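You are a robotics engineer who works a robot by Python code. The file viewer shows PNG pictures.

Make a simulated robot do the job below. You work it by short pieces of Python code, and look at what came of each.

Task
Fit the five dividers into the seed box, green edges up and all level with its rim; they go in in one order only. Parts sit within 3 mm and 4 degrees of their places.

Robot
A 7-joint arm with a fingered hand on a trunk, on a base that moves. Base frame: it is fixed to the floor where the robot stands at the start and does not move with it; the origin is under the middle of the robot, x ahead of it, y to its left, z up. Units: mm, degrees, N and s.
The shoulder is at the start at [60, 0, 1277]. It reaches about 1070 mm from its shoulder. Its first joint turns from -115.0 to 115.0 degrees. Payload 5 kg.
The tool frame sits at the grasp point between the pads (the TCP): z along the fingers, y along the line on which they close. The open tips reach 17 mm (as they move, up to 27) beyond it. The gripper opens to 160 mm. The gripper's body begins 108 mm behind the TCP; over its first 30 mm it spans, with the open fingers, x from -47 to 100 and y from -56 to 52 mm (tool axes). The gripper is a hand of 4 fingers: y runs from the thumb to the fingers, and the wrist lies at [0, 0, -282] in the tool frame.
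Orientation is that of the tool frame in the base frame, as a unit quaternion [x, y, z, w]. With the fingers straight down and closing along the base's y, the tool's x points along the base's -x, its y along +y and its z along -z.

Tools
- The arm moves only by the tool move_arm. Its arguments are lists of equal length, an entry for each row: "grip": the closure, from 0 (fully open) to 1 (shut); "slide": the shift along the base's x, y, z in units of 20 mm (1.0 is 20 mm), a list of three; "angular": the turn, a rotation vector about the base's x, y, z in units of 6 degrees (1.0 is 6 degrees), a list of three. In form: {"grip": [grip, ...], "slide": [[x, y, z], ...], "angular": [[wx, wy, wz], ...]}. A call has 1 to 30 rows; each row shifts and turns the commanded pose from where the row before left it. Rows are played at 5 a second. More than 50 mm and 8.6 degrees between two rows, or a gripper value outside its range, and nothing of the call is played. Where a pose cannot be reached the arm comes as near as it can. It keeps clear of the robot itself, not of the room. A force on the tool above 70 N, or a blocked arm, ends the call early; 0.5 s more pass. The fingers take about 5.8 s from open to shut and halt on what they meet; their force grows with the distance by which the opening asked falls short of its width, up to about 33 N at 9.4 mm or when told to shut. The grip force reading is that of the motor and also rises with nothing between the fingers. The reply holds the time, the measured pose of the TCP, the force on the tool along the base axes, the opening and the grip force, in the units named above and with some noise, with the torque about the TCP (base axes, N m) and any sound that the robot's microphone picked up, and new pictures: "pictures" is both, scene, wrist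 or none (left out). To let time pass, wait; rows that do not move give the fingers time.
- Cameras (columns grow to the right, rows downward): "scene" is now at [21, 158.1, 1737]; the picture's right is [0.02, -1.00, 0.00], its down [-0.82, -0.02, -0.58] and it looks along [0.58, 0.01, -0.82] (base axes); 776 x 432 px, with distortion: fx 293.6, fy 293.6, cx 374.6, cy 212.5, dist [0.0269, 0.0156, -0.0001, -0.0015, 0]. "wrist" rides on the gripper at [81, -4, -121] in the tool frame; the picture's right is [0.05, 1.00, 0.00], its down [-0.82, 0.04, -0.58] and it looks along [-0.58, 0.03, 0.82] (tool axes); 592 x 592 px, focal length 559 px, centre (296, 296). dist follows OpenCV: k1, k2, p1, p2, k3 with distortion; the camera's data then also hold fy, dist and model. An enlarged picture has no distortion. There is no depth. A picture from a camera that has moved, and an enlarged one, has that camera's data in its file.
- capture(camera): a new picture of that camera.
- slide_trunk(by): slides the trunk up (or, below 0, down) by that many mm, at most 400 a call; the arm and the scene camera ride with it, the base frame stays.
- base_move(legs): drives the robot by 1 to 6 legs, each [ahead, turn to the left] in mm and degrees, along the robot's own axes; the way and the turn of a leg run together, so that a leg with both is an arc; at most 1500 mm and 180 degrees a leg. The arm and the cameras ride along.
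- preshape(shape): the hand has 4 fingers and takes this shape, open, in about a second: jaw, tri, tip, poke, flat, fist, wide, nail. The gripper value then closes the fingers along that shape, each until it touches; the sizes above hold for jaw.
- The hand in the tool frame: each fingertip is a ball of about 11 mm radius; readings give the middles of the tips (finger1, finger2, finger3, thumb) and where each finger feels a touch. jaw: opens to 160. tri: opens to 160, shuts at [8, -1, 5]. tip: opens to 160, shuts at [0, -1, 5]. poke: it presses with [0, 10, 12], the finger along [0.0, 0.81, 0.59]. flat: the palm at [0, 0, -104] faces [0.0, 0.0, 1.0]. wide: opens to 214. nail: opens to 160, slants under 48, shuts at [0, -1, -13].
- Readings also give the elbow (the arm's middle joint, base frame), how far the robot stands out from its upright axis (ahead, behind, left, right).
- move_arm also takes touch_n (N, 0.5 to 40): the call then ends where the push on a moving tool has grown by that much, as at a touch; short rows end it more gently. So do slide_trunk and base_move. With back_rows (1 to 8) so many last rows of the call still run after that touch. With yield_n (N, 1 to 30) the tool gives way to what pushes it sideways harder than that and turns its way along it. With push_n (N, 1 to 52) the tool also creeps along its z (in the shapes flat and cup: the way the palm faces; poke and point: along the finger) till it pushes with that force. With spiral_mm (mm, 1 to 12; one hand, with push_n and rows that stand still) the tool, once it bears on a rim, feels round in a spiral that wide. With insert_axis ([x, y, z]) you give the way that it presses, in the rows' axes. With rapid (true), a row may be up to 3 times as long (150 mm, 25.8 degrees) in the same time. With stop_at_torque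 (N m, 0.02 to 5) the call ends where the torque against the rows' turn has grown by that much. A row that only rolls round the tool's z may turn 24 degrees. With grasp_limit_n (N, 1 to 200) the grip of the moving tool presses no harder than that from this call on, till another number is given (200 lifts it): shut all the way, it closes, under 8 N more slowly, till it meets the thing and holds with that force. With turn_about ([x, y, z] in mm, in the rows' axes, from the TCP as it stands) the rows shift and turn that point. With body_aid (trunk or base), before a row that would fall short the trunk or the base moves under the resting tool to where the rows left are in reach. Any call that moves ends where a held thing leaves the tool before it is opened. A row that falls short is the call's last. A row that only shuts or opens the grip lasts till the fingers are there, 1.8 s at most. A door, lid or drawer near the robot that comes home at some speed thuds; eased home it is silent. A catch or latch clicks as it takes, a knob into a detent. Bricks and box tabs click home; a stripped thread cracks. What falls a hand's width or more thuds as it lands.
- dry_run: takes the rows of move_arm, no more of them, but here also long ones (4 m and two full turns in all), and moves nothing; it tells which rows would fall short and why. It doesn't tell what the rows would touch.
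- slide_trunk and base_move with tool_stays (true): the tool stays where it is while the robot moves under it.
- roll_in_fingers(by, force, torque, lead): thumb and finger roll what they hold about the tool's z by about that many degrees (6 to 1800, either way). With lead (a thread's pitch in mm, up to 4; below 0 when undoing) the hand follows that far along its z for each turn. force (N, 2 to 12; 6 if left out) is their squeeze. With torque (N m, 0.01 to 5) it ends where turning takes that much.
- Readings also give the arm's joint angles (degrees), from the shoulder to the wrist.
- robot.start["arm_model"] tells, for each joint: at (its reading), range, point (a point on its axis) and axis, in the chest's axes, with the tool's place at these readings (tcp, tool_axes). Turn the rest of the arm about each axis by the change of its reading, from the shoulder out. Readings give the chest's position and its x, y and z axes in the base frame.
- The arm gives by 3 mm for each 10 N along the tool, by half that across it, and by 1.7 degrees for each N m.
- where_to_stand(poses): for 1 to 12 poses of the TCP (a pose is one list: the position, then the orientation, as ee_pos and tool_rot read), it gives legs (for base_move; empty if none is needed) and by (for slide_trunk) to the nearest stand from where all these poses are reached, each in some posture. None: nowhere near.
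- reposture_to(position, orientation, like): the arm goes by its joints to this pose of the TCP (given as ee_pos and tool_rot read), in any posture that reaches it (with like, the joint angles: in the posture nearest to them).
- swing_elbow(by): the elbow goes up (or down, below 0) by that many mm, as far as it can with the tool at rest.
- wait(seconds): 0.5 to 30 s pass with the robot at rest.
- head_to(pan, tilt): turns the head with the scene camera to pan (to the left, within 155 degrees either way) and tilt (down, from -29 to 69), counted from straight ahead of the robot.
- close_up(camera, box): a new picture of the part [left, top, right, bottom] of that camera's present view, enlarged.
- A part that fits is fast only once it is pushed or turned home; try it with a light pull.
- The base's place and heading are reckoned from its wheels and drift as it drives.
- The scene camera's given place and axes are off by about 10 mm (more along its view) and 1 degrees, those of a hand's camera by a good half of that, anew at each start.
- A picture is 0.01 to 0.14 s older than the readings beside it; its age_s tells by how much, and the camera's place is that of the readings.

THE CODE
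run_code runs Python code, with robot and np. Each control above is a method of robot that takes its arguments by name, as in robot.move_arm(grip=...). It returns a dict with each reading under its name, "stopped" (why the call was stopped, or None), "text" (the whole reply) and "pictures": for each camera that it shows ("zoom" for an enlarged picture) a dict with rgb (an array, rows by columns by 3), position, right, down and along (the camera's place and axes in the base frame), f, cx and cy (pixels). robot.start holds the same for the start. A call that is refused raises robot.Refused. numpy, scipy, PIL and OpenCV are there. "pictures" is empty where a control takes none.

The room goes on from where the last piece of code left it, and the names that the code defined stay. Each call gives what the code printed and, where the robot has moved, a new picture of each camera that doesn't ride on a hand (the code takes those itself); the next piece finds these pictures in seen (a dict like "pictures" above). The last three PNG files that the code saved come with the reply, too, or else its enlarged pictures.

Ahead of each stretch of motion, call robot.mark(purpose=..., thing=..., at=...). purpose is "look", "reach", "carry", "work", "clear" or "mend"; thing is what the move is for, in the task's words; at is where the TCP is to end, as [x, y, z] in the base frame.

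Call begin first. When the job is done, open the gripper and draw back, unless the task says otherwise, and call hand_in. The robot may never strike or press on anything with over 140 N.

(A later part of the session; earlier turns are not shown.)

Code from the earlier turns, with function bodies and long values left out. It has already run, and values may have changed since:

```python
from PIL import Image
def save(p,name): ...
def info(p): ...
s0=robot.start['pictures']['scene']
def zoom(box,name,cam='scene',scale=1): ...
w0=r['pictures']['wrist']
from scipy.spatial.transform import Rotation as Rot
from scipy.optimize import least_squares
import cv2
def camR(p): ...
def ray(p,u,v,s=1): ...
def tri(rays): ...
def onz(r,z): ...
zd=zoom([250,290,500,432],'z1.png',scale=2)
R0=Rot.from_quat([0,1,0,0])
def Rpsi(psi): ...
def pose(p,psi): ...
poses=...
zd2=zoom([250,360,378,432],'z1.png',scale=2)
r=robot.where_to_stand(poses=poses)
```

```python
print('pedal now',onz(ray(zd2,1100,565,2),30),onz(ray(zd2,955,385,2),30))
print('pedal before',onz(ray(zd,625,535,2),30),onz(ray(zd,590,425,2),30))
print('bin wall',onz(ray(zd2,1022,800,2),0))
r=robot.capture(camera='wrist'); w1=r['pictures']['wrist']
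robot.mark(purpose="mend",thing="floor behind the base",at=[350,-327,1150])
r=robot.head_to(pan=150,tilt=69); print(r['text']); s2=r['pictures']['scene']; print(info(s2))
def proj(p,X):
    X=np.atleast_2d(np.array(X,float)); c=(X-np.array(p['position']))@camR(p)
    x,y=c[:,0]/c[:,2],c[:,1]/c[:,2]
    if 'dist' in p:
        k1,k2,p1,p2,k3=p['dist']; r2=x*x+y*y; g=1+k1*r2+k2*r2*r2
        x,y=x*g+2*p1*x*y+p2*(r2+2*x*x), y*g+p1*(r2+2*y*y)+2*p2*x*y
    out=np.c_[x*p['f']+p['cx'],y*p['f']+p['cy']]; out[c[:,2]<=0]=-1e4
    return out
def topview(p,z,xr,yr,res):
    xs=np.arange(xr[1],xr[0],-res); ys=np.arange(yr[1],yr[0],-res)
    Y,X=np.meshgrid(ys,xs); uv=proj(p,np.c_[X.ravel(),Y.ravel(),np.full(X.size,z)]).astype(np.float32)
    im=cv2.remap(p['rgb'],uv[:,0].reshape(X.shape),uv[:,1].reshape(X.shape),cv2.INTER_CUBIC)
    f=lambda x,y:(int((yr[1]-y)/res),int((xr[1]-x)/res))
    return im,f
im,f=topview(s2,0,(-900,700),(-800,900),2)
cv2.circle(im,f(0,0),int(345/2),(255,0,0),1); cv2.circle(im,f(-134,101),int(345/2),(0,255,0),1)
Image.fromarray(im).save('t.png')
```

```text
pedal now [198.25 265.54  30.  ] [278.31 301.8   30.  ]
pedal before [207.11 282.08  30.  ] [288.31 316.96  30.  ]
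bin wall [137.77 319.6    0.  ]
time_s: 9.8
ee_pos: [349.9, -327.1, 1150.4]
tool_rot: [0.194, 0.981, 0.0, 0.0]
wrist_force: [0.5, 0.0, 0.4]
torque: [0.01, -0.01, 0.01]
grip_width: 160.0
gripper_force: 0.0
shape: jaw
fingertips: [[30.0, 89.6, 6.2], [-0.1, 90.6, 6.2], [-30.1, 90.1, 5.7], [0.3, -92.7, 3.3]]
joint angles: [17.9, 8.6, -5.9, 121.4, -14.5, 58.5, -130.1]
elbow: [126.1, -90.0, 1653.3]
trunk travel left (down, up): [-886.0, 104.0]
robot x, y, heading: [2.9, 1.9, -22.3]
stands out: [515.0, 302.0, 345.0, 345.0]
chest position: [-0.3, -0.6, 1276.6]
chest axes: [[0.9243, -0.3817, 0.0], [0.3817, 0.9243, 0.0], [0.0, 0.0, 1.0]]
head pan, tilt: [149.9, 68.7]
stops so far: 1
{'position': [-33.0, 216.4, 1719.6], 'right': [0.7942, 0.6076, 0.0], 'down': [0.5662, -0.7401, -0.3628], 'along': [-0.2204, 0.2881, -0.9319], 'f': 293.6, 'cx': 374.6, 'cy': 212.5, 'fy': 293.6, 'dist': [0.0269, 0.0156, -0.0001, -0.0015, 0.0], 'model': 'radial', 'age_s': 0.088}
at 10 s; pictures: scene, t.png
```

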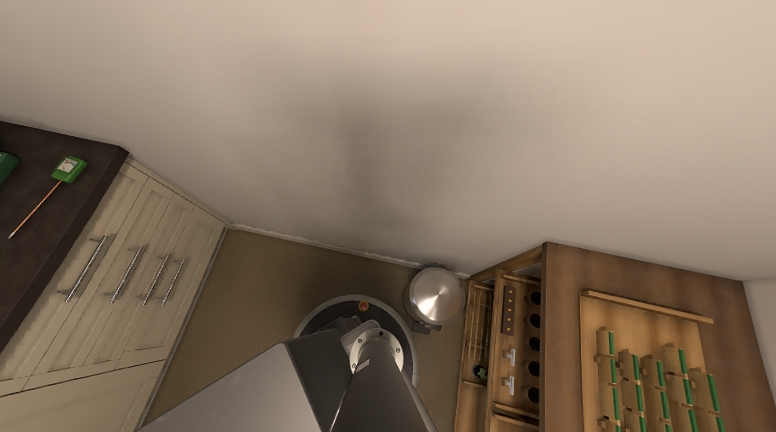

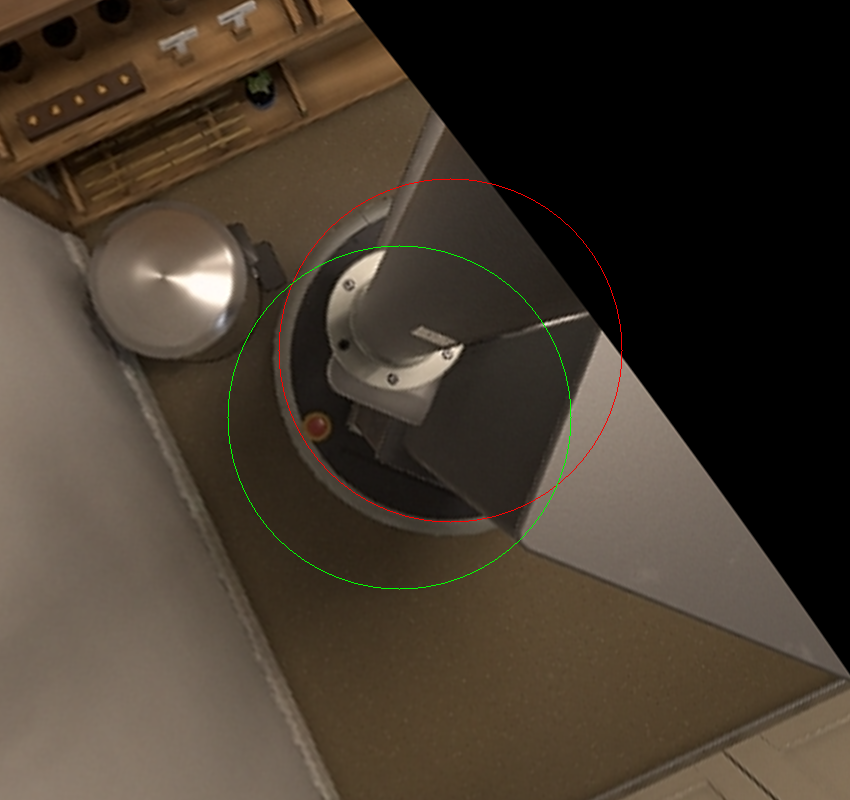

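```python
zt2=zoom([570,300,730,432],'z1.png',scale=2)
from scipy.optimize import minimize, differential_evolution
ub=np.array([0.42,-0.907]); vb=np.array([0.907,0.42])
def segd(P,a,b):
    a=np.array(a,float);b=np.array(b,float);t=np.clip((P-a)@(b-a)/((b-a)@(b-a)),0,1);return np.linalg.norm(P-a-t[:,None]*(b-a),axis=1)
def sim(legs,n=20):
    x,y,h=0,0,np.radians(-22.4);out=[]
    for d,t in legs:
        for i in range(n):
            h+=np.radians(t)/n/2;x+=d/n*np.cos(h);y+=d/n*np.sin(h);h+=np.radians(t)/n/2;out.append((x,y,h))
    return np.array(out)
def clear(T):
    C=T[:,:2];W=C+265*np.c_[-np.sin(T[:,2]),np.cos(T[:,2])]
    def dd(P): return np.min([np.linalg.norm(P-[145,474],axis=1)-140,segd(P,[157,285],[239,320]),segd(P,[157,285],[135,332]),P@ub+525,520-P@vb],axis=0)
    return np.minimum(dd(C)-302,dd(W)-80)
def cost(p):
    legs=p.reshape(-1,2);T=sim(legs);c=clear(T);e=T[-1]
    need=np.r_[np.linspace(-12,20,20),np.full(len(c)-20,28)]
    return np.abs(legs[:,0]).sum()+4*np.abs(legs[:,1]).sum()+20*np.maximum(need-c,0).sum()+10*abs(e[:2]@vb-175)+5*max(0,e[:2]@ub-165)+10*max(0,8-np.degrees(e[2]))
o=differential_evolution(cost,[(-200,0),(0,40),(-300,0),(-80,0),(100,600),(0,100)],seed=1,maxiter=80,tol=1e-3)
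legs=np.round(o.x.reshape(-1,2));T=sim(legs);print(legs,T[-1,:2],np.degrees(T[-1,2]),clear(T))
```

```text
z1.png {'position': [-33.0, 216.4, 1719.6], 'right': [0.7942, 0.6076, 0.0], 'down': [0.5662, -0.7401, -0.3628], 'along': [-0.2204, 0.2881, -0.9319], 'f': 989.4, 'cx': -494.3, 'cy': -277.6, 'age_s': 0.088} (436, 776, 3)
[[-110.   18.]
 [  -8.  -43.]
 [ 377.   58.]] [229.09 -85.19] 10.599999999999945 [-5.53  0.97  7.78  9.84 10.39 11.5  13.15 15.33 18.03 21.23 24.91 29.05 33.62 38.6  43.97 49.7  55.76 60.96 64.4  67.95 68.21 62.61 56.72 51.33 46.47 42.2
 38.54 35.52 33.17 31.52 30.58 30.36 30.85 32.07 33.99 35.17 31.64 29.17 27.86 27.74 28.01 28.28 28.55 28.82 29.08 29.34 29.59 29.84 30.08 30.31 30.54 30.76
 30.97 31.17 31.36 31.55 31.72 31.88 32.03 32.17]
at 10 s; pictures: z1.png
```

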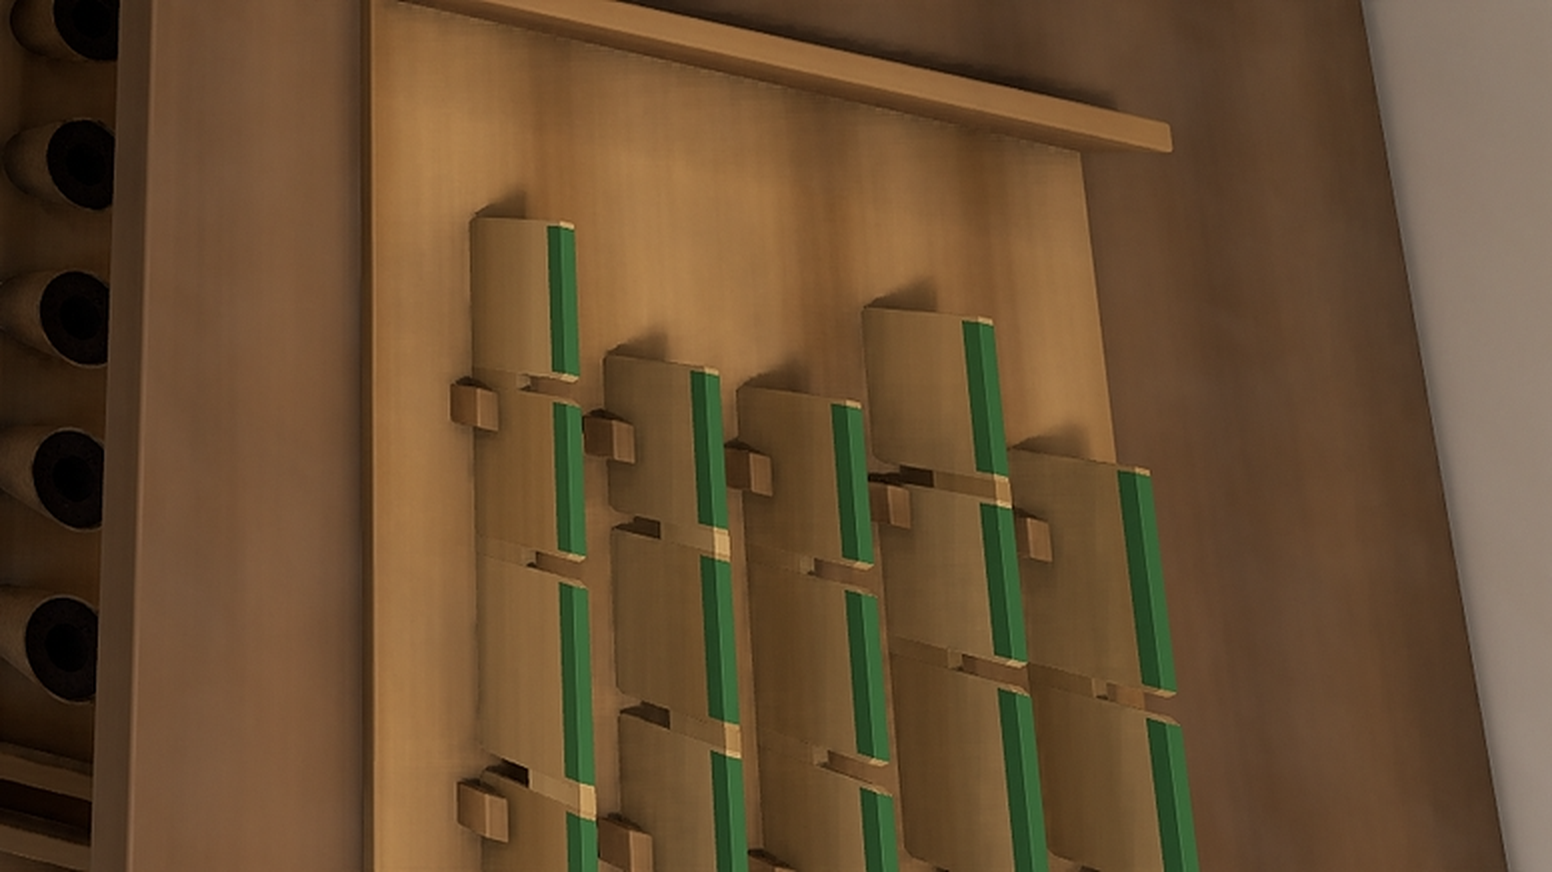

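```python
robot.mark(purpose="mend",thing="base past the bin",at=[75,-420,1150])
r=robot.base_move(legs=[[-115,20],[0,-45]]); print(r['text']); s3=r['pictures']['scene']
im,f=topview(s3,0,(-700,900),(-800,900),2)
c=r['chest position']; cv2.circle(im,f(c[0],c[1]),int(345/2),(255,0,0),1)
Image.fromarray(im).save('t.png')
```

```text
time_s: 13.4
ee_pos: [83.5, -414.2, 1148.8]
tool_rot: [0.39, 0.921, 0.001, 0.0]
wrist_force: [0.3, -0.5, 0.9]
torque: [-0.03, 0.01, -0.01]
grip_width: 160.0
gripper_force: 0.0
shape: jaw
fingertips: [[30.0, 89.6, 6.2], [-0.1, 90.6, 6.2], [-30.1, 90.1, 5.7], [0.3, -92.7, 3.3]]
joint angles: [17.9, 8.6, -5.9, 121.5, -14.5, 58.5, -130.1]
elbow: [-25.6, -106.8, 1654.6]
trunk travel left (down, up): [-886.0, 104.0]
robot x, y, heading: [-106.8, 24.9, -46.3]
stands out: [515.0, 302.0, 345.0, 345.0]
chest position: [-107.3, 24.7, 1276.4]
chest axes: [[0.6939, -0.7201, -0.0001], [0.7201, 0.6939, -0.0002], [0.0002, 0.0001, 1.0]]
head pan, tilt: [149.9, 68.7]
stops so far: 1
at 13 s; pictures: scene, t.png
```

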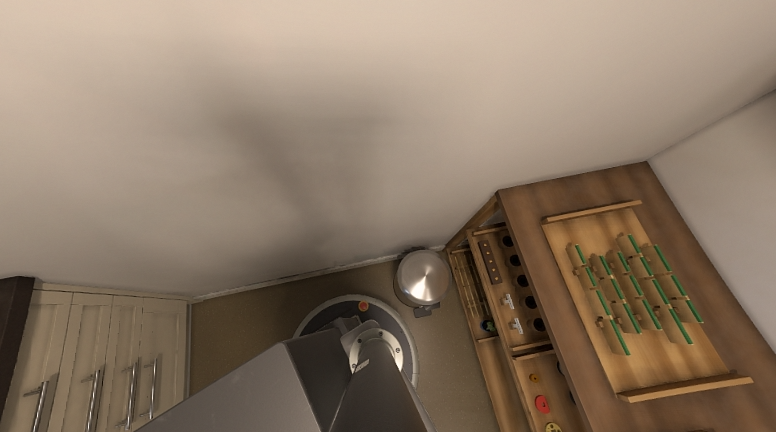

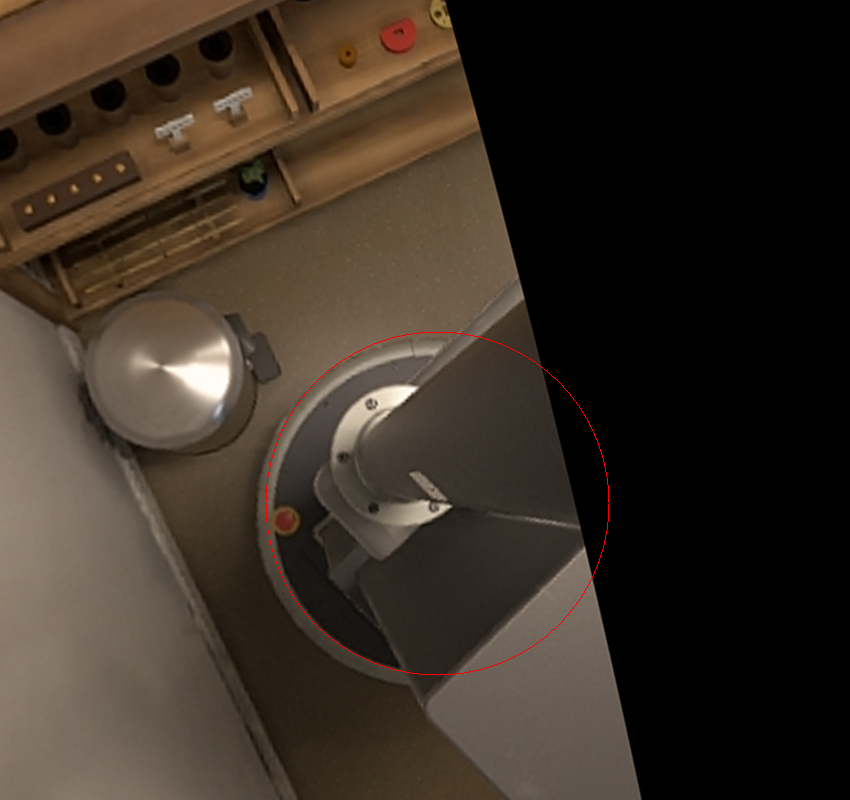

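```python
robot.mark(purpose="reach",thing="dividers and seed box",at=[700,-165,1150])
r=robot.base_move(legs=[[370,57]]); print(r['text']); s4=r['pictures']['scene']; save(s4,'s.png')
if not r['stopped']:
    r=robot.head_to(pan=5,tilt=58); s5=r['pictures']['scene']; print(info(s5))
last=r
r=robot.capture(camera='wrist'); w2=r['pictures']['wrist']; print(info(w2))
Image.fromarray(w2['rgb']).resize((1184,1184),Image.LANCZOS).save('w.png')
```

```text
time_s: 16.5
ee_pos: [695.2, -196.1, 1148.1]
tool_rot: [-0.067, 0.998, 0.0, 0.0]
wrist_force: [0.3, 0.8, -0.3]
torque: [0.01, 0.01, 0.02]
grip_width: 160.0
gripper_force: 0.1
shape: jaw
fingertips: [[30.0, 89.6, 6.2], [-0.1, 90.6, 6.2], [-30.1, 90.1, 5.7], [0.3, -92.7, 3.3]]
joint angles: [17.8, 8.6, -5.9, 121.4, -14.5, 58.5, -130.0]
elbow: [384.0, -108.0, 1652.5]
trunk travel left (down, up): [-886.0, 104.0]
robot x, y, heading: [226.1, -90.5, 7.6]
stands out: [515.0, 302.0, 345.0, 345.0]
chest position: [227.6, -90.8, 1275.9]
chest axes: [[0.9909, 0.1344, -0.0003], [-0.1344, 0.9909, 0.0], [0.0003, 0.0, 1.0]]
head pan, tilt: [149.9, 68.7]
stops so far: 1
{'position': [222.3, 73.4, 1732.7], 'right': [0.2207, -0.9753, 0.0], 'down': [-0.8269, -0.1871, -0.5302], 'along': [0.5172, 0.117, -0.8478], 'f': 293.6, 'cx': 374.6, 'cy': 212.5, 'fy': 293.6, 'dist': [0.0269, 0.0156, -0.0001, -0.0015, 0.0], 'model': 'radial', 'age_s': 0.1}
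{'position': [617.0, -212.7, 1271.4], 'right': [-0.1849, 0.9827, 0.0016], 'down': [0.8016, 0.1499, 0.5788], 'along': [0.5685, 0.1082, -0.8155], 'f': 559.4, 'cx': 296.0, 'cy': 296.0, 'age_s': 0.096}
at 19 s; pictures: scene, s.png, w.png
```

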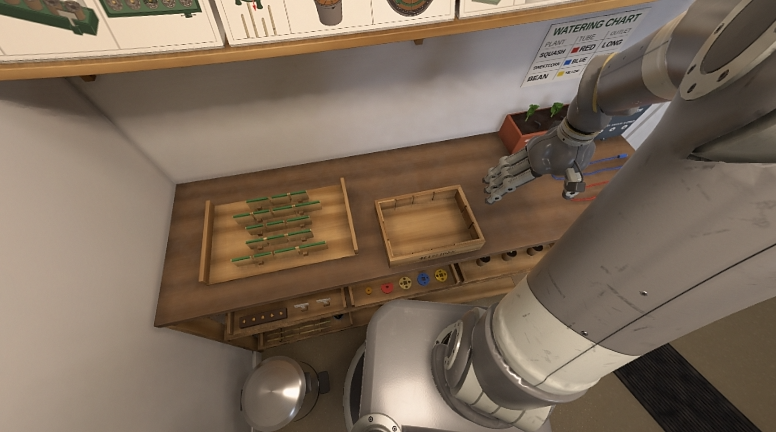

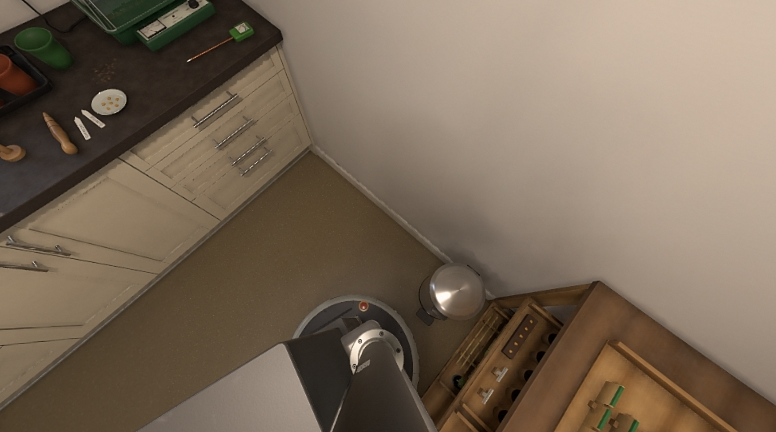

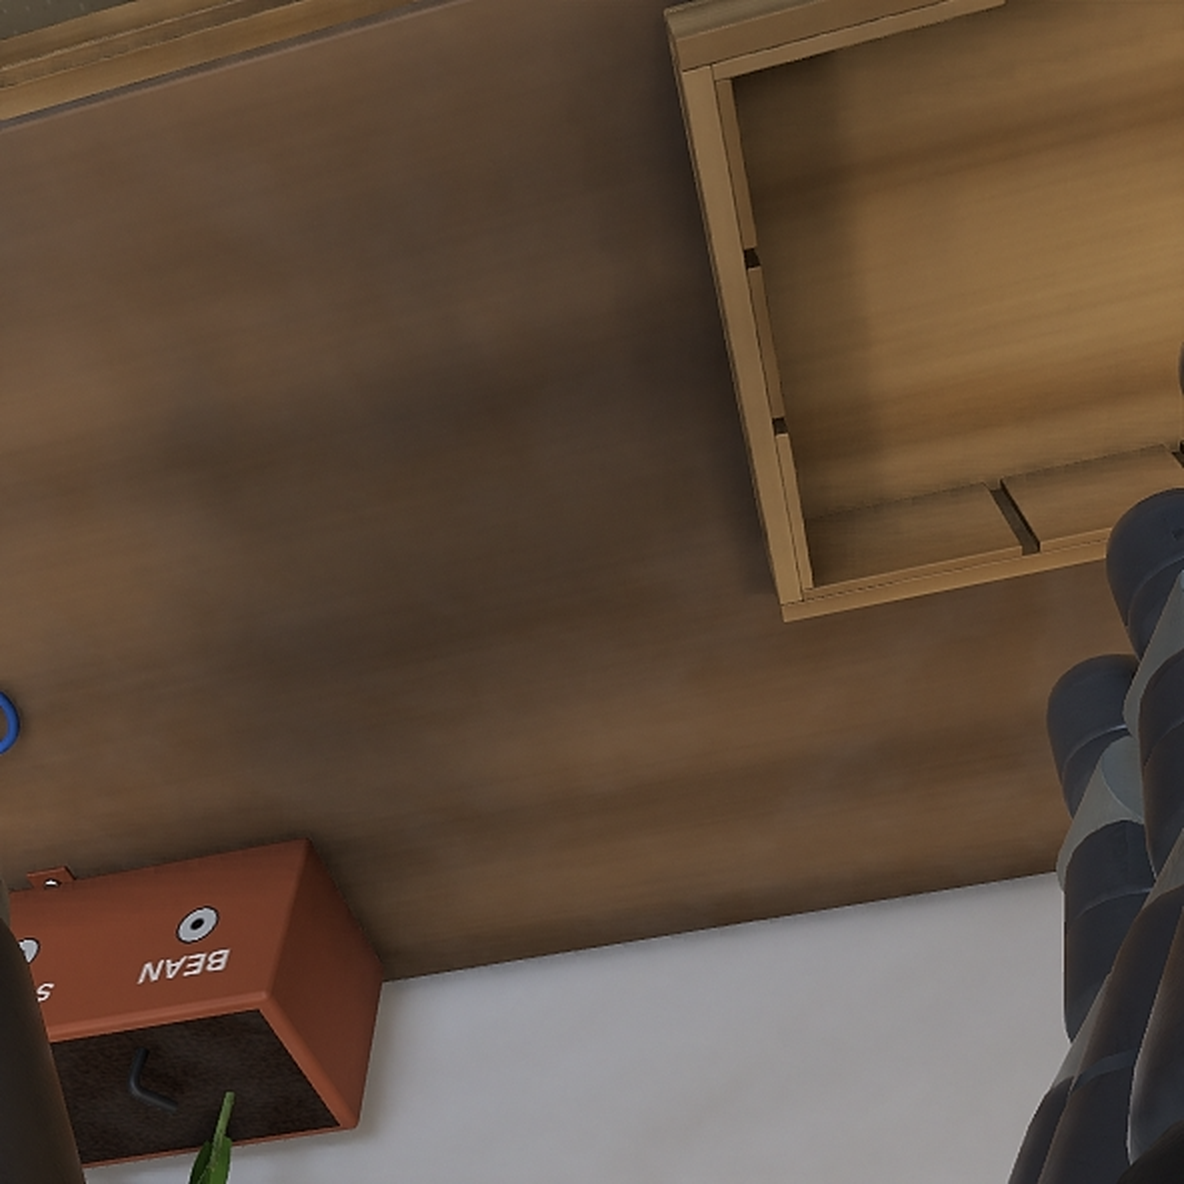

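```python
w2['st']=last
zbox=zoom([368,180,490,270],'z1.png',scale=2)
ztray=zoom([222,185,338,272],'z2.png',scale=2)
zw=zoom([325,0,425,150],'z3.png',cam='wrist',scale=2)
for n,a,b in [('FR',(688,978),(785,621)),('NR',(521,679),(675,38)),('g3t',(864,920),(1032,552)),('g3b',(847,848),(994,487))]:
    print(n,tri([ray(w0,*a,2),ray(w2,*b,2)]))
```

```text
z1.png {'position': [222.3, 73.4, 1732.7], 'right': [0.2207, -0.9753, 0.0], 'down': [-0.8269, -0.1871, -0.5302], 'along': [0.5172, 0.117, -0.8478], 'f': 1424.1, 'cx': 124.7, 'cy': 157.6, 'age_s': 0.1} (436, 776, 3)
z2.png {'position': [222.3, 73.4, 1732.7], 'right': [0.2207, -0.9753, 0.0], 'down': [-0.8269, -0.1871, -0.5302], 'along': [0.5172, 0.117, -0.8478], 'f': 1473.7, 'cx': 858.3, 'cy': 137.9, 'age_s': 0.1} (436, 776, 3)
z3.png {'position': [617.0, -212.7, 1271.4], 'right': [-0.1849, 0.9827, 0.0016], 'down': [0.8016, 0.1499, 0.5788], 'along': [0.5685, 0.1082, -0.8155], 'f': 2207.6, 'cx': -15.8, 'cy': 1168.2, 'age_s': 0.096} (592, 592, 3)
FR (array([861.27, -93.84, 916.54]), [5.6, 5.6])
NR (array([ 667.26, -182.9 ,  912.73]), [4.9, 4.9])
g3t (array([812.65, -11.51, 915.98]), [5.9, 5.9])
g3b (array([812.15, -11.75, 869.11]), [5.2, 5.2])
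at 19 s; pictures: z1.png, z2.png, z3.png
```

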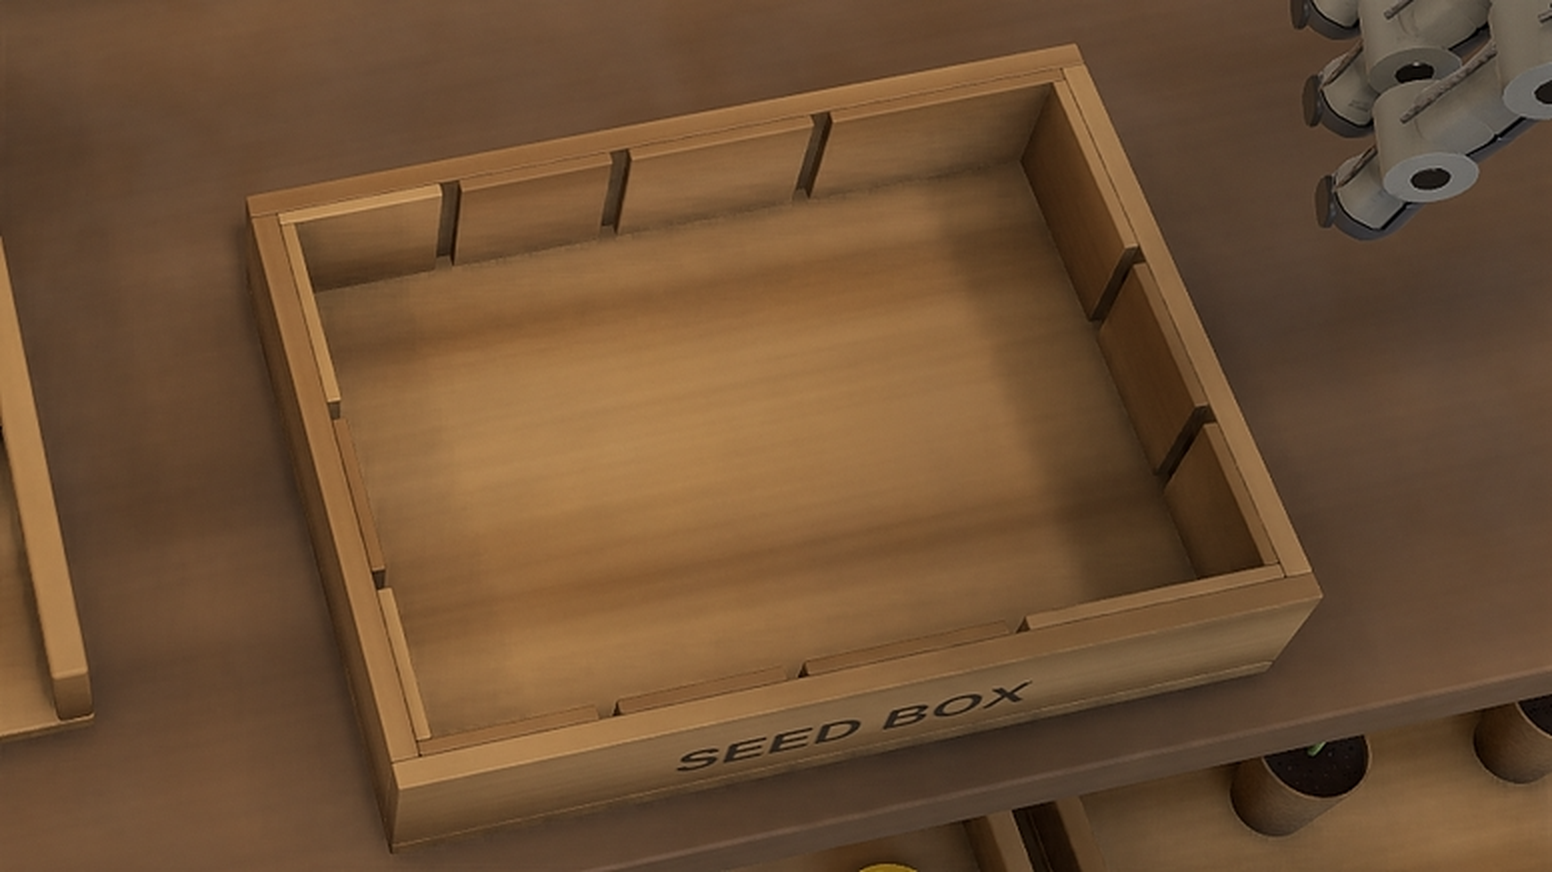

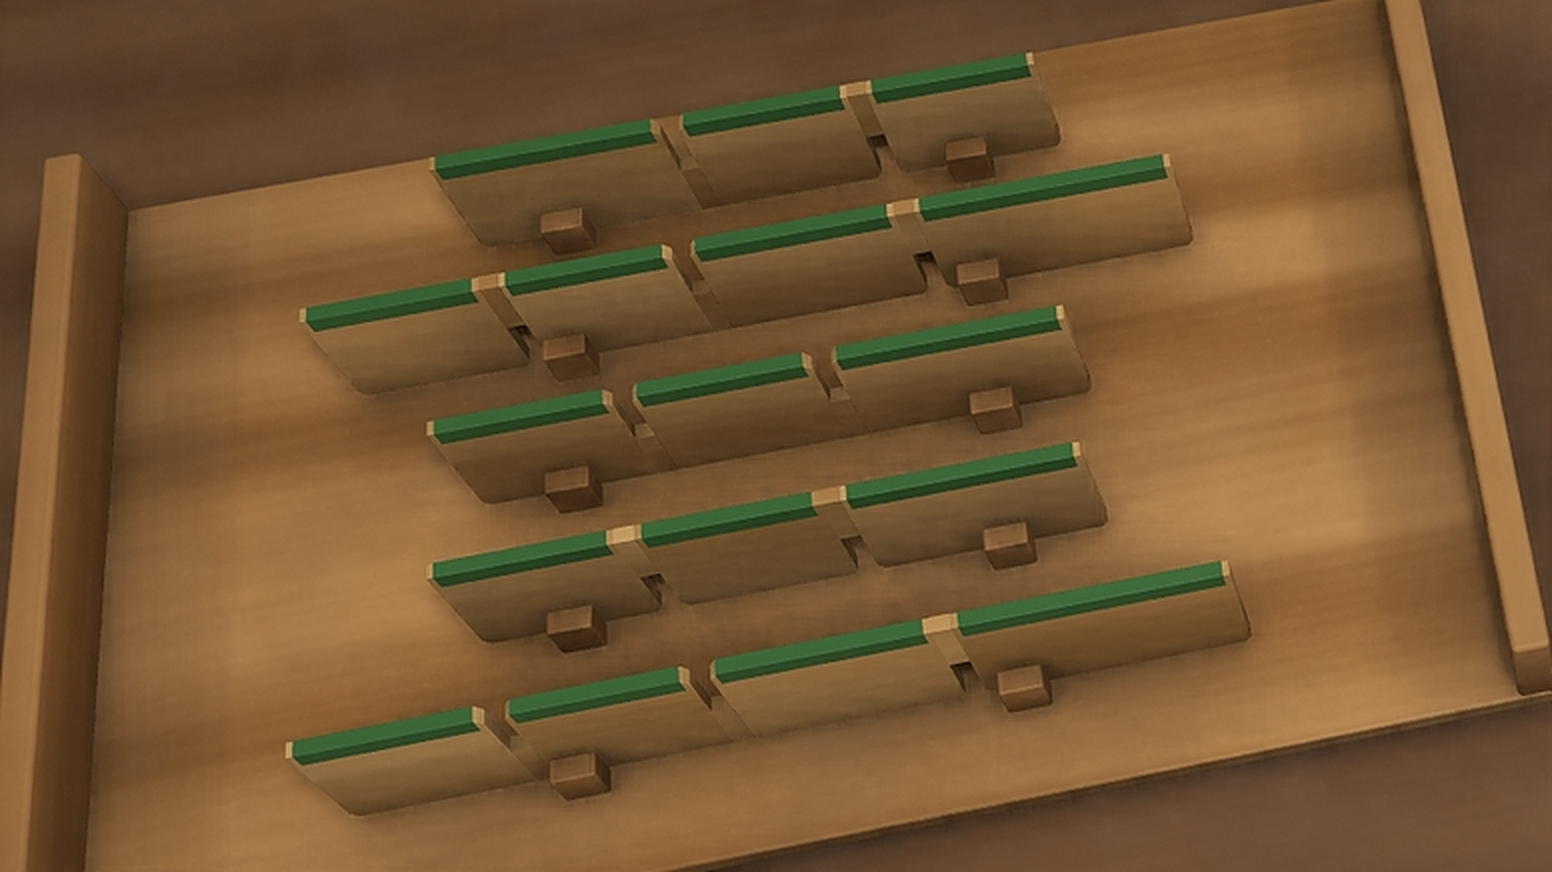

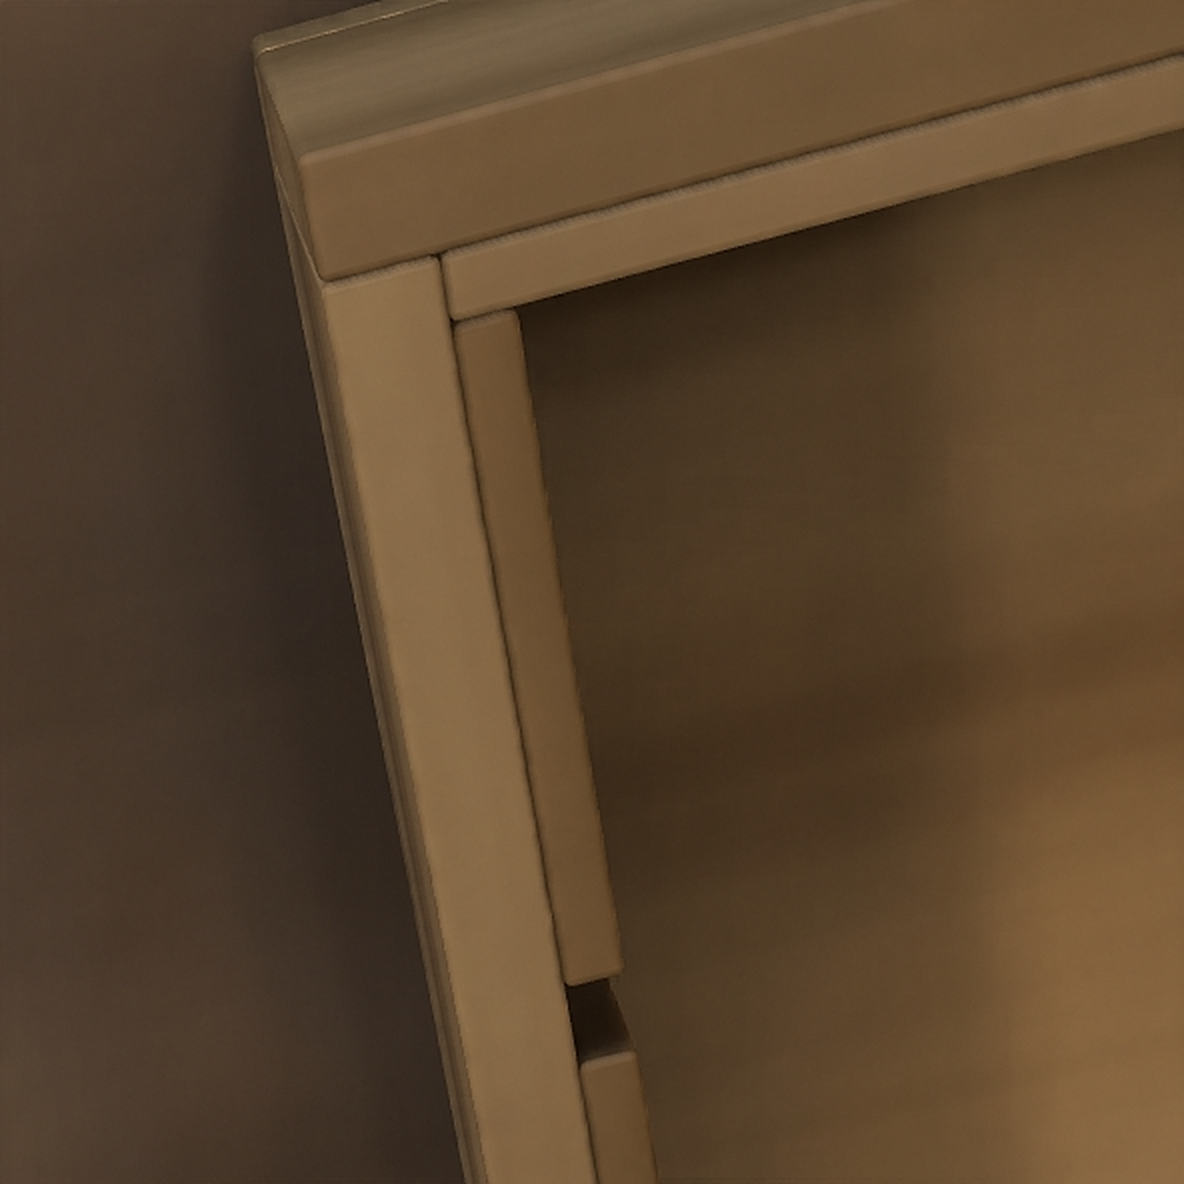

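```python
import copy
P=dict(wr0=0,wr1=0,wr2=0,wt0=0,wt1=0,wt2=0,wf=0,sr0=0,sr1=0,sr2=0,st0=0,st1=0,st2=0,sf=0,
       bx=705,by=-5,bz=915,ba=-65,L=283,W=202,tw=10,tl=5,g=7,H=46,c1=-82,c2=-20,c3=55,r1=-42,r2=23)
PRI={}
for i in range(3): PRI[f'wr{i}']=(0,0.6);PRI[f'wt{i}']=(0,6);PRI[f'sr{i}']=(0,1);PRI[f'st{i}']=(0,12)
PRI['wf']=(0,0.003);PRI['sf']=(0,0.003);PRI['bz']=(915,8);PRI['tw']=(10,0.5);PRI['tl']=(5,0.5)
def cam(p,P):
    k=p['k'];R=camR(p)
    o=np.array(p['position'],float)+R@np.array([P[k+'t0'],P[k+'t1'],P[k+'t2']])
    R=R@Rot.from_rotvec(np.radians([P[k+'r0'],P[k+'r1'],P[k+'r2']])).as_matrix()
    n=p.get('id')
    if n is not None and n+'_0' in P:
        o=o+np.array([P[f'{n}_{i}'] for i in range(3)]);R=Rot.from_rotvec(np.radians([P[f'{n}_{i}'] for i in range(3,6)])).as_matrix()@R
    return o,R,p['f']*(1+P[k+'f'])
def cproj(p,X,P):
    o,R,f=cam(p,P);c=(np.atleast_2d(X)-o)@R
    z=np.maximum(c[:,2],1e-3)
    return np.c_[c[:,0]/z*f+p['cx']-0.5,c[:,1]/z*f+p['cy']-0.5]
def cray(p,u,v,s=1):
    o,R,f=cam(p,P);d=R@np.array([((u+.5)/s-p['cx'])/f,((v+.5)/s-p['cy'])/f,1]);return o,d/np.linalg.norm(d)
def Rz(a): a=np.radians(a);return np.array([[np.cos(a),-np.sin(a),0],[np.sin(a),np.cos(a),0],[0,0,1]])
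def boxT(P): return Rz(P['ba']),np.array([P['bx'],P['by'],P['bz']])
def b2w(X,P): R,t=boxT(P);return np.array(X,float)@R.T+t
def w2b(X,P): R,t=boxT(P);return (np.array(X,float)-t)@R
for p in (zbox,ztray): p['k']='s'
for p in (w2,zw): p['k']='w';p['id']='v2'
def solve(names,resf,P,loss='linear'):
    def f(x):
        Q=dict(P);Q.update(zip(names,x));r=resf(Q)
        if loss!='linear': r=np.sign(r)*np.sqrt(np.log1p((r/loss)**2))*loss
        return np.r_[r,[(Q[n]-PRI[n][0])/PRI[n][1] for n in names if n in PRI]]
    o=least_squares(f,[P[n] for n in names],x_scale='jac',max_nfev=25);P.update(zip(names,map(float,o.x)))
    sd=np.sqrt(np.diag(np.linalg.pinv(o.jac.T@o.jac)));return dict(zip(names,sd))
def bpts(Q):
    a,b=Q['L']/2+Q['tw'],Q['W']/2+Q['tw'];i,j=Q['L']/2-Q['tl'],Q['W']/2-Q['tl']
    D=dict(FL=(-a,b,0),FR=(a,b,0),NL=(-a,-b,0),NR=(a,-b,0),iFR=(i,j,0),iNR=(i,-j,0),iFL=(-i,j,0),iNL=(-i,-j,0))
    for n in '123': D['f'+n]=(Q['c'+n],j+2.5,0);D['n'+n]=(Q['c'+n],-j-2.5,0);D['fb'+n]=(Q['c'+n],j+2.5,-Q['H'])
    for n in '12': D['R'+n]=(i+2.5,Q['r'+n],0);D['L'+n]=(-i-2.5,Q['r'+n],0)
    return D
obs=[(zbox,dict(FL=(246,198),FR=(1076,43),NL=(399,790),NR=(1322,597),iFR=(1054,83),iNR=(1264,566),iFL=(296,224),iNL=(430,738),f1=(449,186),f2=(620,154),f3=(822,117),fb1=(445,261),fb2=(609,230),fb3=(802,194),n1=(607,709),n2=(795,670),n3=(1016,624),R1=(1207,414),R2=(1136,255),L1=(378,579),L2=(335,410))),
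     (w2,dict(FR=(785,621),NR=(675,38),iFR=(814,586),iNR=(733,77),R1=(752,257),R2=(780,426),f3=(1032,556),fb3=(995,488)))]
def resf(Q):
    D=bpts(Q);return np.concatenate([(cproj(p,b2w([D[n] for n in o],Q),Q)-((np.array(list(o.values()))+.5)/2-.5)).ravel() for p,o in obs])/0.7
names=[n for n in P if n not in('g',)]
sd=solve(names,resf,P)
def show(names,sd): print(', '.join(f'{n}={P[n]:.2f}±{sd[n]:.2f}' for n in names))
show(names,sd);print(np.std(resf(P)))
ends={1:((430,164),(1033,58)),2:((301,316),(1169,159)),3:((428,429),(1063,312)),4:((428,571),(1080,448)),5:((286,750),(1229,567))}
for k,(a,b) in ends.items():
    A=onz(cray(ztray,*a,2),P['bz']);B=onz(cray(ztray,*b,2),P['bz']);d=B-A
    print(k,(A+B)/2,np.linalg.norm(d),np.degrees(np.arctan2(d[1],d[0])))
```

```text
wr0=-0.34±0.44, wr1=-0.60±0.42, wr2=-0.41±0.45, wt0=3.10±5.53, wt1=-0.12±5.33, wt2=-1.23±4.88, wf=-0.00±0.00, sr0=-1.48±0.25, sr1=-0.41±0.32, sr2=0.64±0.43, st0=12.52±7.57, st1=-4.24±6.46, st2=-1.55±9.51, sf=0.00±0.00, bx=708.45±6.67, by=4.33±6.33, bz=911.76±6.38, ba=-65.53±0.50, L=281.89±4.17, W=201.56±3.13, tw=9.46±0.37, tl=4.46±0.37, H=48.53±0.93, c1=-80.76±1.19, c2=-19.82±0.42, c3=52.97±0.82, r1=-40.62±0.69, r2=22.27±0.46
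0.7823120002119092
1 [694.81 513.71 911.76] 201.36803232335066 -65.72991566905118
2 [648.48 492.62 911.76] 282.5066134056242 -65.65721056265248
3 [601.93 471.2  911.76] 201.28248826677046 -65.71939024091292
4 [556.05 449.87 911.76] 201.2046634581805 -65.72359011790726
5 [509.6  428.93 911.76] 282.98537576134953 -65.68182113026941
at 19 s; pictures: none, as the robot has not moved
```

```python
def cur(): return np.array(last['ee_pos'],float),Rot.from_quat(last['tool_rot'])
def dry(wps):
    p,R=cur();S=[];A=[]
    for q,psi in wps:
        Q=Rpsi(psi) if np.isscalar(psi) else psi
        S.append(((np.array(q)-p)/20).tolist());A.append(((Q*R.inv()).as_rotvec(degrees=True)/6).tolist());p,R=np.array(q,float),Q
    r=robot.dry_run(grip=[0.8]*len(S),slide=S,angular=A);print(r['text']);return r
B_=lambda x,y,z:b2w([x,y,z],P)
r=dry([([635,20,1110],-18),([612,200,1070],-50),([602,471,965],-65.7),([602,471,905],-65.7),([602,471,985],-65.7),(B_(53,0,70),24.3),(B_(53,0,-8),24.3),(B_(53,0,60),24.3),
 ([510,429,965],-65.7),([510,429,905],-65.7),([510,429,985],-65.7),(B_(0,-41,70),-65.7),(B_(0,-41,-8),-65.7),(B_(0,-41,60),-65.7),
 ([695,514,965],-65.7),([695,514,905],-65.7),([695,514,985],-65.7),(B_(-81,0,70),-155.7),(B_(-81,0,-8),-155.7),(B_(-81,0,60),-155.7),([648,492,965],-65.7)])
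print(r.keys())
```

```text
Traceback (most recent call last):
  File "code15", line 10, in <module>
    r=dry([([635,20,1110],-18),([612,200,1070],-50),([602,471,965],-65.7),([602,471,905],-65.7),([602,471,985],-65.7),(B_(53,0,70),24.3),(B_(53,0,-8),24.3),(B_(53,0,60),24.3),
  File "code15", line 8, in dry
    r=robot.dry_run(grip=[0.8]*len(S),slide=S,angular=A);print(r['text']);return r
Refused: row 20 goes too far
at 19 s; pictures: scene
```

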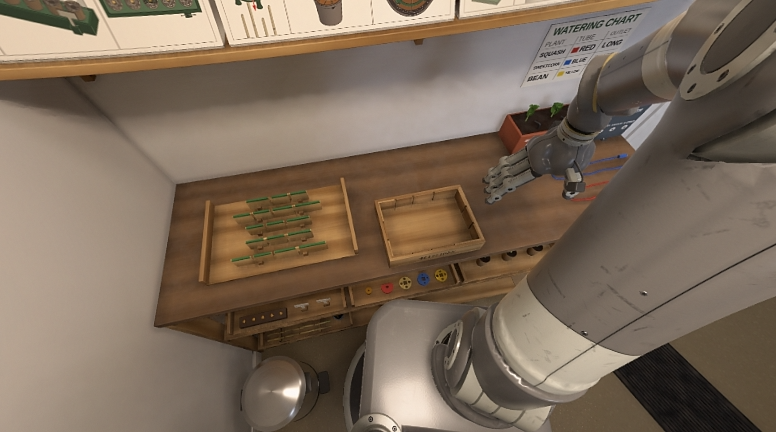

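```python
r=dry([([635,20,1110],-18),([612,200,1070],-50),([602,471,965],-65.7),([602,471,905],-65.7),([602,471,985],-65.7),(B_(53,0,70),24.3),(B_(53,0,-8),24.3),(B_(53,0,60),24.3),
 ([510,429,965],-65.7),([510,429,905],-65.7),([510,429,985],-65.7),(B_(0,-41,70),-65.7),(B_(0,-41,-8),-65.7),(B_(0,-41,60),-65.7)])
r=dry([([695,514,965],-65.7),([695,514,905],-65.7),([695,514,985],-65.7),(B_(-81,0,70),-155.7),(B_(-81,0,-8),-155.7),(B_(-81,0,60),-155.7),([648,492,965],-65.7)])
s5['k']='s'
# wall shelf: bracket foot on the wall, front edge
for uv in [(88,81),(420,45),(230,57)]:
    o,d=ray(s5,*uv)
    for vv in (1025,950,900): print(uv,vv,o+d*(vv-o[:2]@vb)/(d[:2]@vb))
```

```text
every row is in reach
fingertips at the last pose, as now bent (base frame): [[740.0, 51.0, 967.0], [753.0, 24.0, 967.0], [765.0, -4.0, 967.0], [587.0, -51.0, 969.0]]
every row is in reach
fingertips at the last pose, as now bent (base frame): [[717.0, 556.0, 960.0], [730.0, 528.0, 960.0], [742.0, 501.0, 960.0], [564.0, 453.0, 962.0]]
(88, 81) 1025 [ 716.44  893.31 1271.2 ]
(88, 81) 950 [ 669.68  815.72 1314.88]
(88, 81) 900 [ 638.5   764.   1343.99]
(420, 45) 1025 [1068.06  133.98 1276.89]
(420, 45) 950 [ 988.02  128.25 1320.03]
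(420, 45) 900 [ 934.66  124.43 1348.78]
(230, 57) 1025 [ 856.7   590.42 1300.72]
(230, 57) 950 [ 796.66  541.49 1341.6 ]
(230, 57) 900 [ 756.64  508.87 1368.86]
at 19 s; pictures: scene
```

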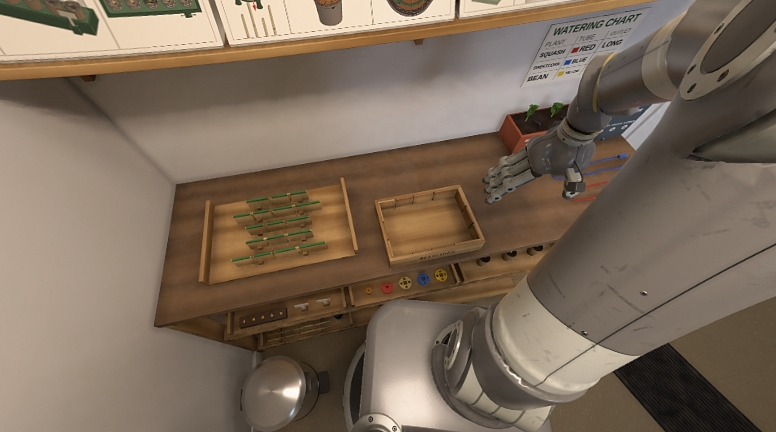

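```python
def cray_full(p,u,v):
    o,d=ray(p,u,v);c=camR(p).T@d;q=dict(p);q['k']='s';o,R,f=cam(q,P);return o,R@c
vb=np.array([np.cos(np.radians(24.4)),np.sin(np.radians(24.4))]);ub=np.array([vb[1],-vb[0]])
def vz(r): o,d=r;d2=np.array([d[:2]@vb,0,d[2]]);return np.array([o[:2]@vb,0,o[2]]),d2/np.linalg.norm(d2)
print('shelf edge',tri([vz(cray_full(s0,250,45)),vz(cray_full(s5,230,58))]))
print('wall foot',tri([vz(cray_full(s0,179,190)),vz(cray_full(s5,176,183))]))
for a,b in [((104,86),(88,81)),((391,29),(419,45))]:
    X,e=tri([cray_full(s0,*a),cray_full(s5,*b)]);print('bracket u,v,z',X[:2]@ub,X[:2]@vb,X[2],e)
```

```text
shelf edge (array([ 855.41,    0.  , 1379.12]), [0.0, 0.0])
wall foot (array([1021.07,    0.  ,  857.19]), [0.0, 0.0])
bracket u,v,z -451.9295258966473 933.6799652434931 1313.730138355062 [0.6, 0.6]
bracket u,v,z 296.5989186880033 933.716545465583 1306.4164634817016 [1.6, 1.6]
at 19 s; pictures: none, as the robot has not moved
```

```python
from scipy.interpolate import PchipInterpolator
G=0.0
def plan(wps,grip=None,vmax=42,wmax=7.5,ramp=3,minrows=1,start=None,gspan=(0,1)):
    """smooth path through waypoints (pos,psi or Rot) -> rows"""
    p,R=cur() if start is None else start
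    pts=[p];rv=[np.zeros(3)];Rp=R
    for q,o in wps:
        Q=Rpsi(o) if np.isscalar(o) else o
        pts.append(np.array(q,float));rv.append((Q*R.inv()).as_rotvec(degrees=True))
    pts=np.array(pts);rv=np.array(rv)
    seg=np.maximum(np.maximum(np.linalg.norm(np.diff(pts,axis=0),axis=1)/vmax,np.linalg.norm(np.diff(rv,axis=0),axis=1)/wmax),1e-6)
    t=np.r_[0,np.cumsum(seg)];F=PchipInterpolator(t,np.c_[pts,rv]);tt=np.linspace(0,t[-1],1000);X=F(tt)
    d=np.diff(X,axis=0);s=np.r_[0,np.cumsum(np.maximum(np.linalg.norm(d[:,:3],axis=1)/vmax,np.linalg.norm(d[:,3:],axis=1)/wmax)+1e-9)]
    n=minrows
    while True:
        i=np.arange(n);v=np.minimum(1,np.minimum(i+1,n-i)/(ramp+0.5))
        if v.sum()>=s[-1]:break
        n+=1
    Y=F(np.interp(np.r_[0,np.cumsum(v)]/v.sum()*s[-1],s,tt))
    S=np.diff(Y[:,:3],axis=0)/20;Rs=Rot.from_rotvec(Y[:,3:],degrees=True)
    A=(Rs[1:]*Rs[:-1].inv()).as_rotvec(degrees=True)/6
    g=G if grip is None else grip
    gs=G+(g-G)*np.clip((np.arange(1,n+1)/n-gspan[0])/(gspan[1]-gspan[0]),0,1)
    return dict(grip=[float(x) for x in gs],slide=S.tolist(),angular=A.tolist())
def psi_of(R): return (R*R0.inv()).as_euler('zyx',degrees=True)
def brief(r):
    print('t',r['time_s'],'pos',r['ee_pos'],'ypr',psi_of(Rot.from_quat(r['tool_rot'])),'F',r['wrist_force'],'T',r['torque'],'w',r['grip_width'],'gf',r['gripper_force'],'stop',r['stopped'])
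    known=('time_s','ee_pos','tool_rot','wrist_force','torque','grip_width','gripper_force','shape','elbow','trunk','robot x','stands','chest','head','stops so')
    print('  '+' | '.join(l for l in r['text'].split('\n') if not l.startswith(known)))
CMD=None
def go(wps,grip=None,hold=0,opts={},**kw):
    global last,G,CMD
    rows=plan(wps,grip,start=CMD,**kw)
    for i in range(hold): rows['grip'].append(rows['grip'][-1]);rows['slide'].append([0,0,0]);rows['angular'].append([0,0,0])
    r=robot.move_arm(**rows,**opts);last=r;G=rows['grip'][-1]
    o=wps[-1][1];CMD=None if r['stopped'] else (np.array(wps[-1][0],float),Rpsi(o) if np.isscalar(o) else o)
    brief(r);return r
VID=[2]
def wshot(name=None,boxes=()):
    VID[0]+=1;p=robot.capture(camera='wrist')['pictures']['wrist'];p.update(k='w',id=f'v{VID[0]}',st=last)
    if name: Image.fromarray(p['rgb']).resize((1184,1184),Image.LANCZOS).save(name)
    # 2x mosaic from enlarged quarters
    big=np.zeros((1184,1184,3),np.uint8)
    for l,t in [(0,0),(296,0),(0,296),(296,296)]:
        z=robot.close_up(camera='wrist',box=[l,t,l+296,t+296])['pictures']['zoom'];big[2*t:2*t+592,2*l:2*l+592]=z['rgb']
    q=dict(p);q.update(rgb=big,f=z['f'],cx=z['cx']+592,cy=z['cy']+592,small=p)
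    if name: Image.fromarray(big).save(name)
    return q
W2=wshot();W2['id']='v2'
robot.mark(purpose="reach",thing="first divider (short, both slots up)",at=[602,471,955])
go([([630,30,1105],-18)],grip=0.1)
W3=wshot('w3.png');print(W3['f'],W3['cx'],W3['cy'])
go([([606,215,1060],-52)],grip=0.3)
W4=wshot('w4.png')
```

```text
t 21.4 pos [629.9, 29.1, 1106.8] ypr [-17.61   0.11   0.02] F [-0.6, 0.0, -0.2] T [-0.04, -0.03, 0.01] w 144.4 gf 0.2 stop None
  fingertips: [[30.3, 81.9, 7.1], [0.5, 82.0, 7.1], [-30.3, 81.9, 7.3], [-0.1, -82.8, 5.0]] | joint angles: [-3.3, 4.9, 7.2, 134.0, -13.4, 48.1, -66.1] | joints allow a turn about the tool's z of: [240.0, -110.0]
1118.7 592.0 592.0
t 23.5 pos [605.7, 215.2, 1059.9] ypr [-51.69   0.2   -0.16] F [0.2, 0.3, 0.5] T [-0.02, -0.01, 0.02] w 110.6 gf 0.2 stop None
  fingertips: [[30.0, 65.6, 5.9], [-0.7, 65.2, 6.0], [-30.3, 64.7, 5.8], [-0.3, -66.7, 4.7]] | joint angles: [-26.5, 19.6, 9.8, 122.9, -16.8, 44.3, -2.2] | joints allow a turn about the tool's z of: [290.0, -200.0]
at 23 s; pictures: scene, w3.png, w4.png
```

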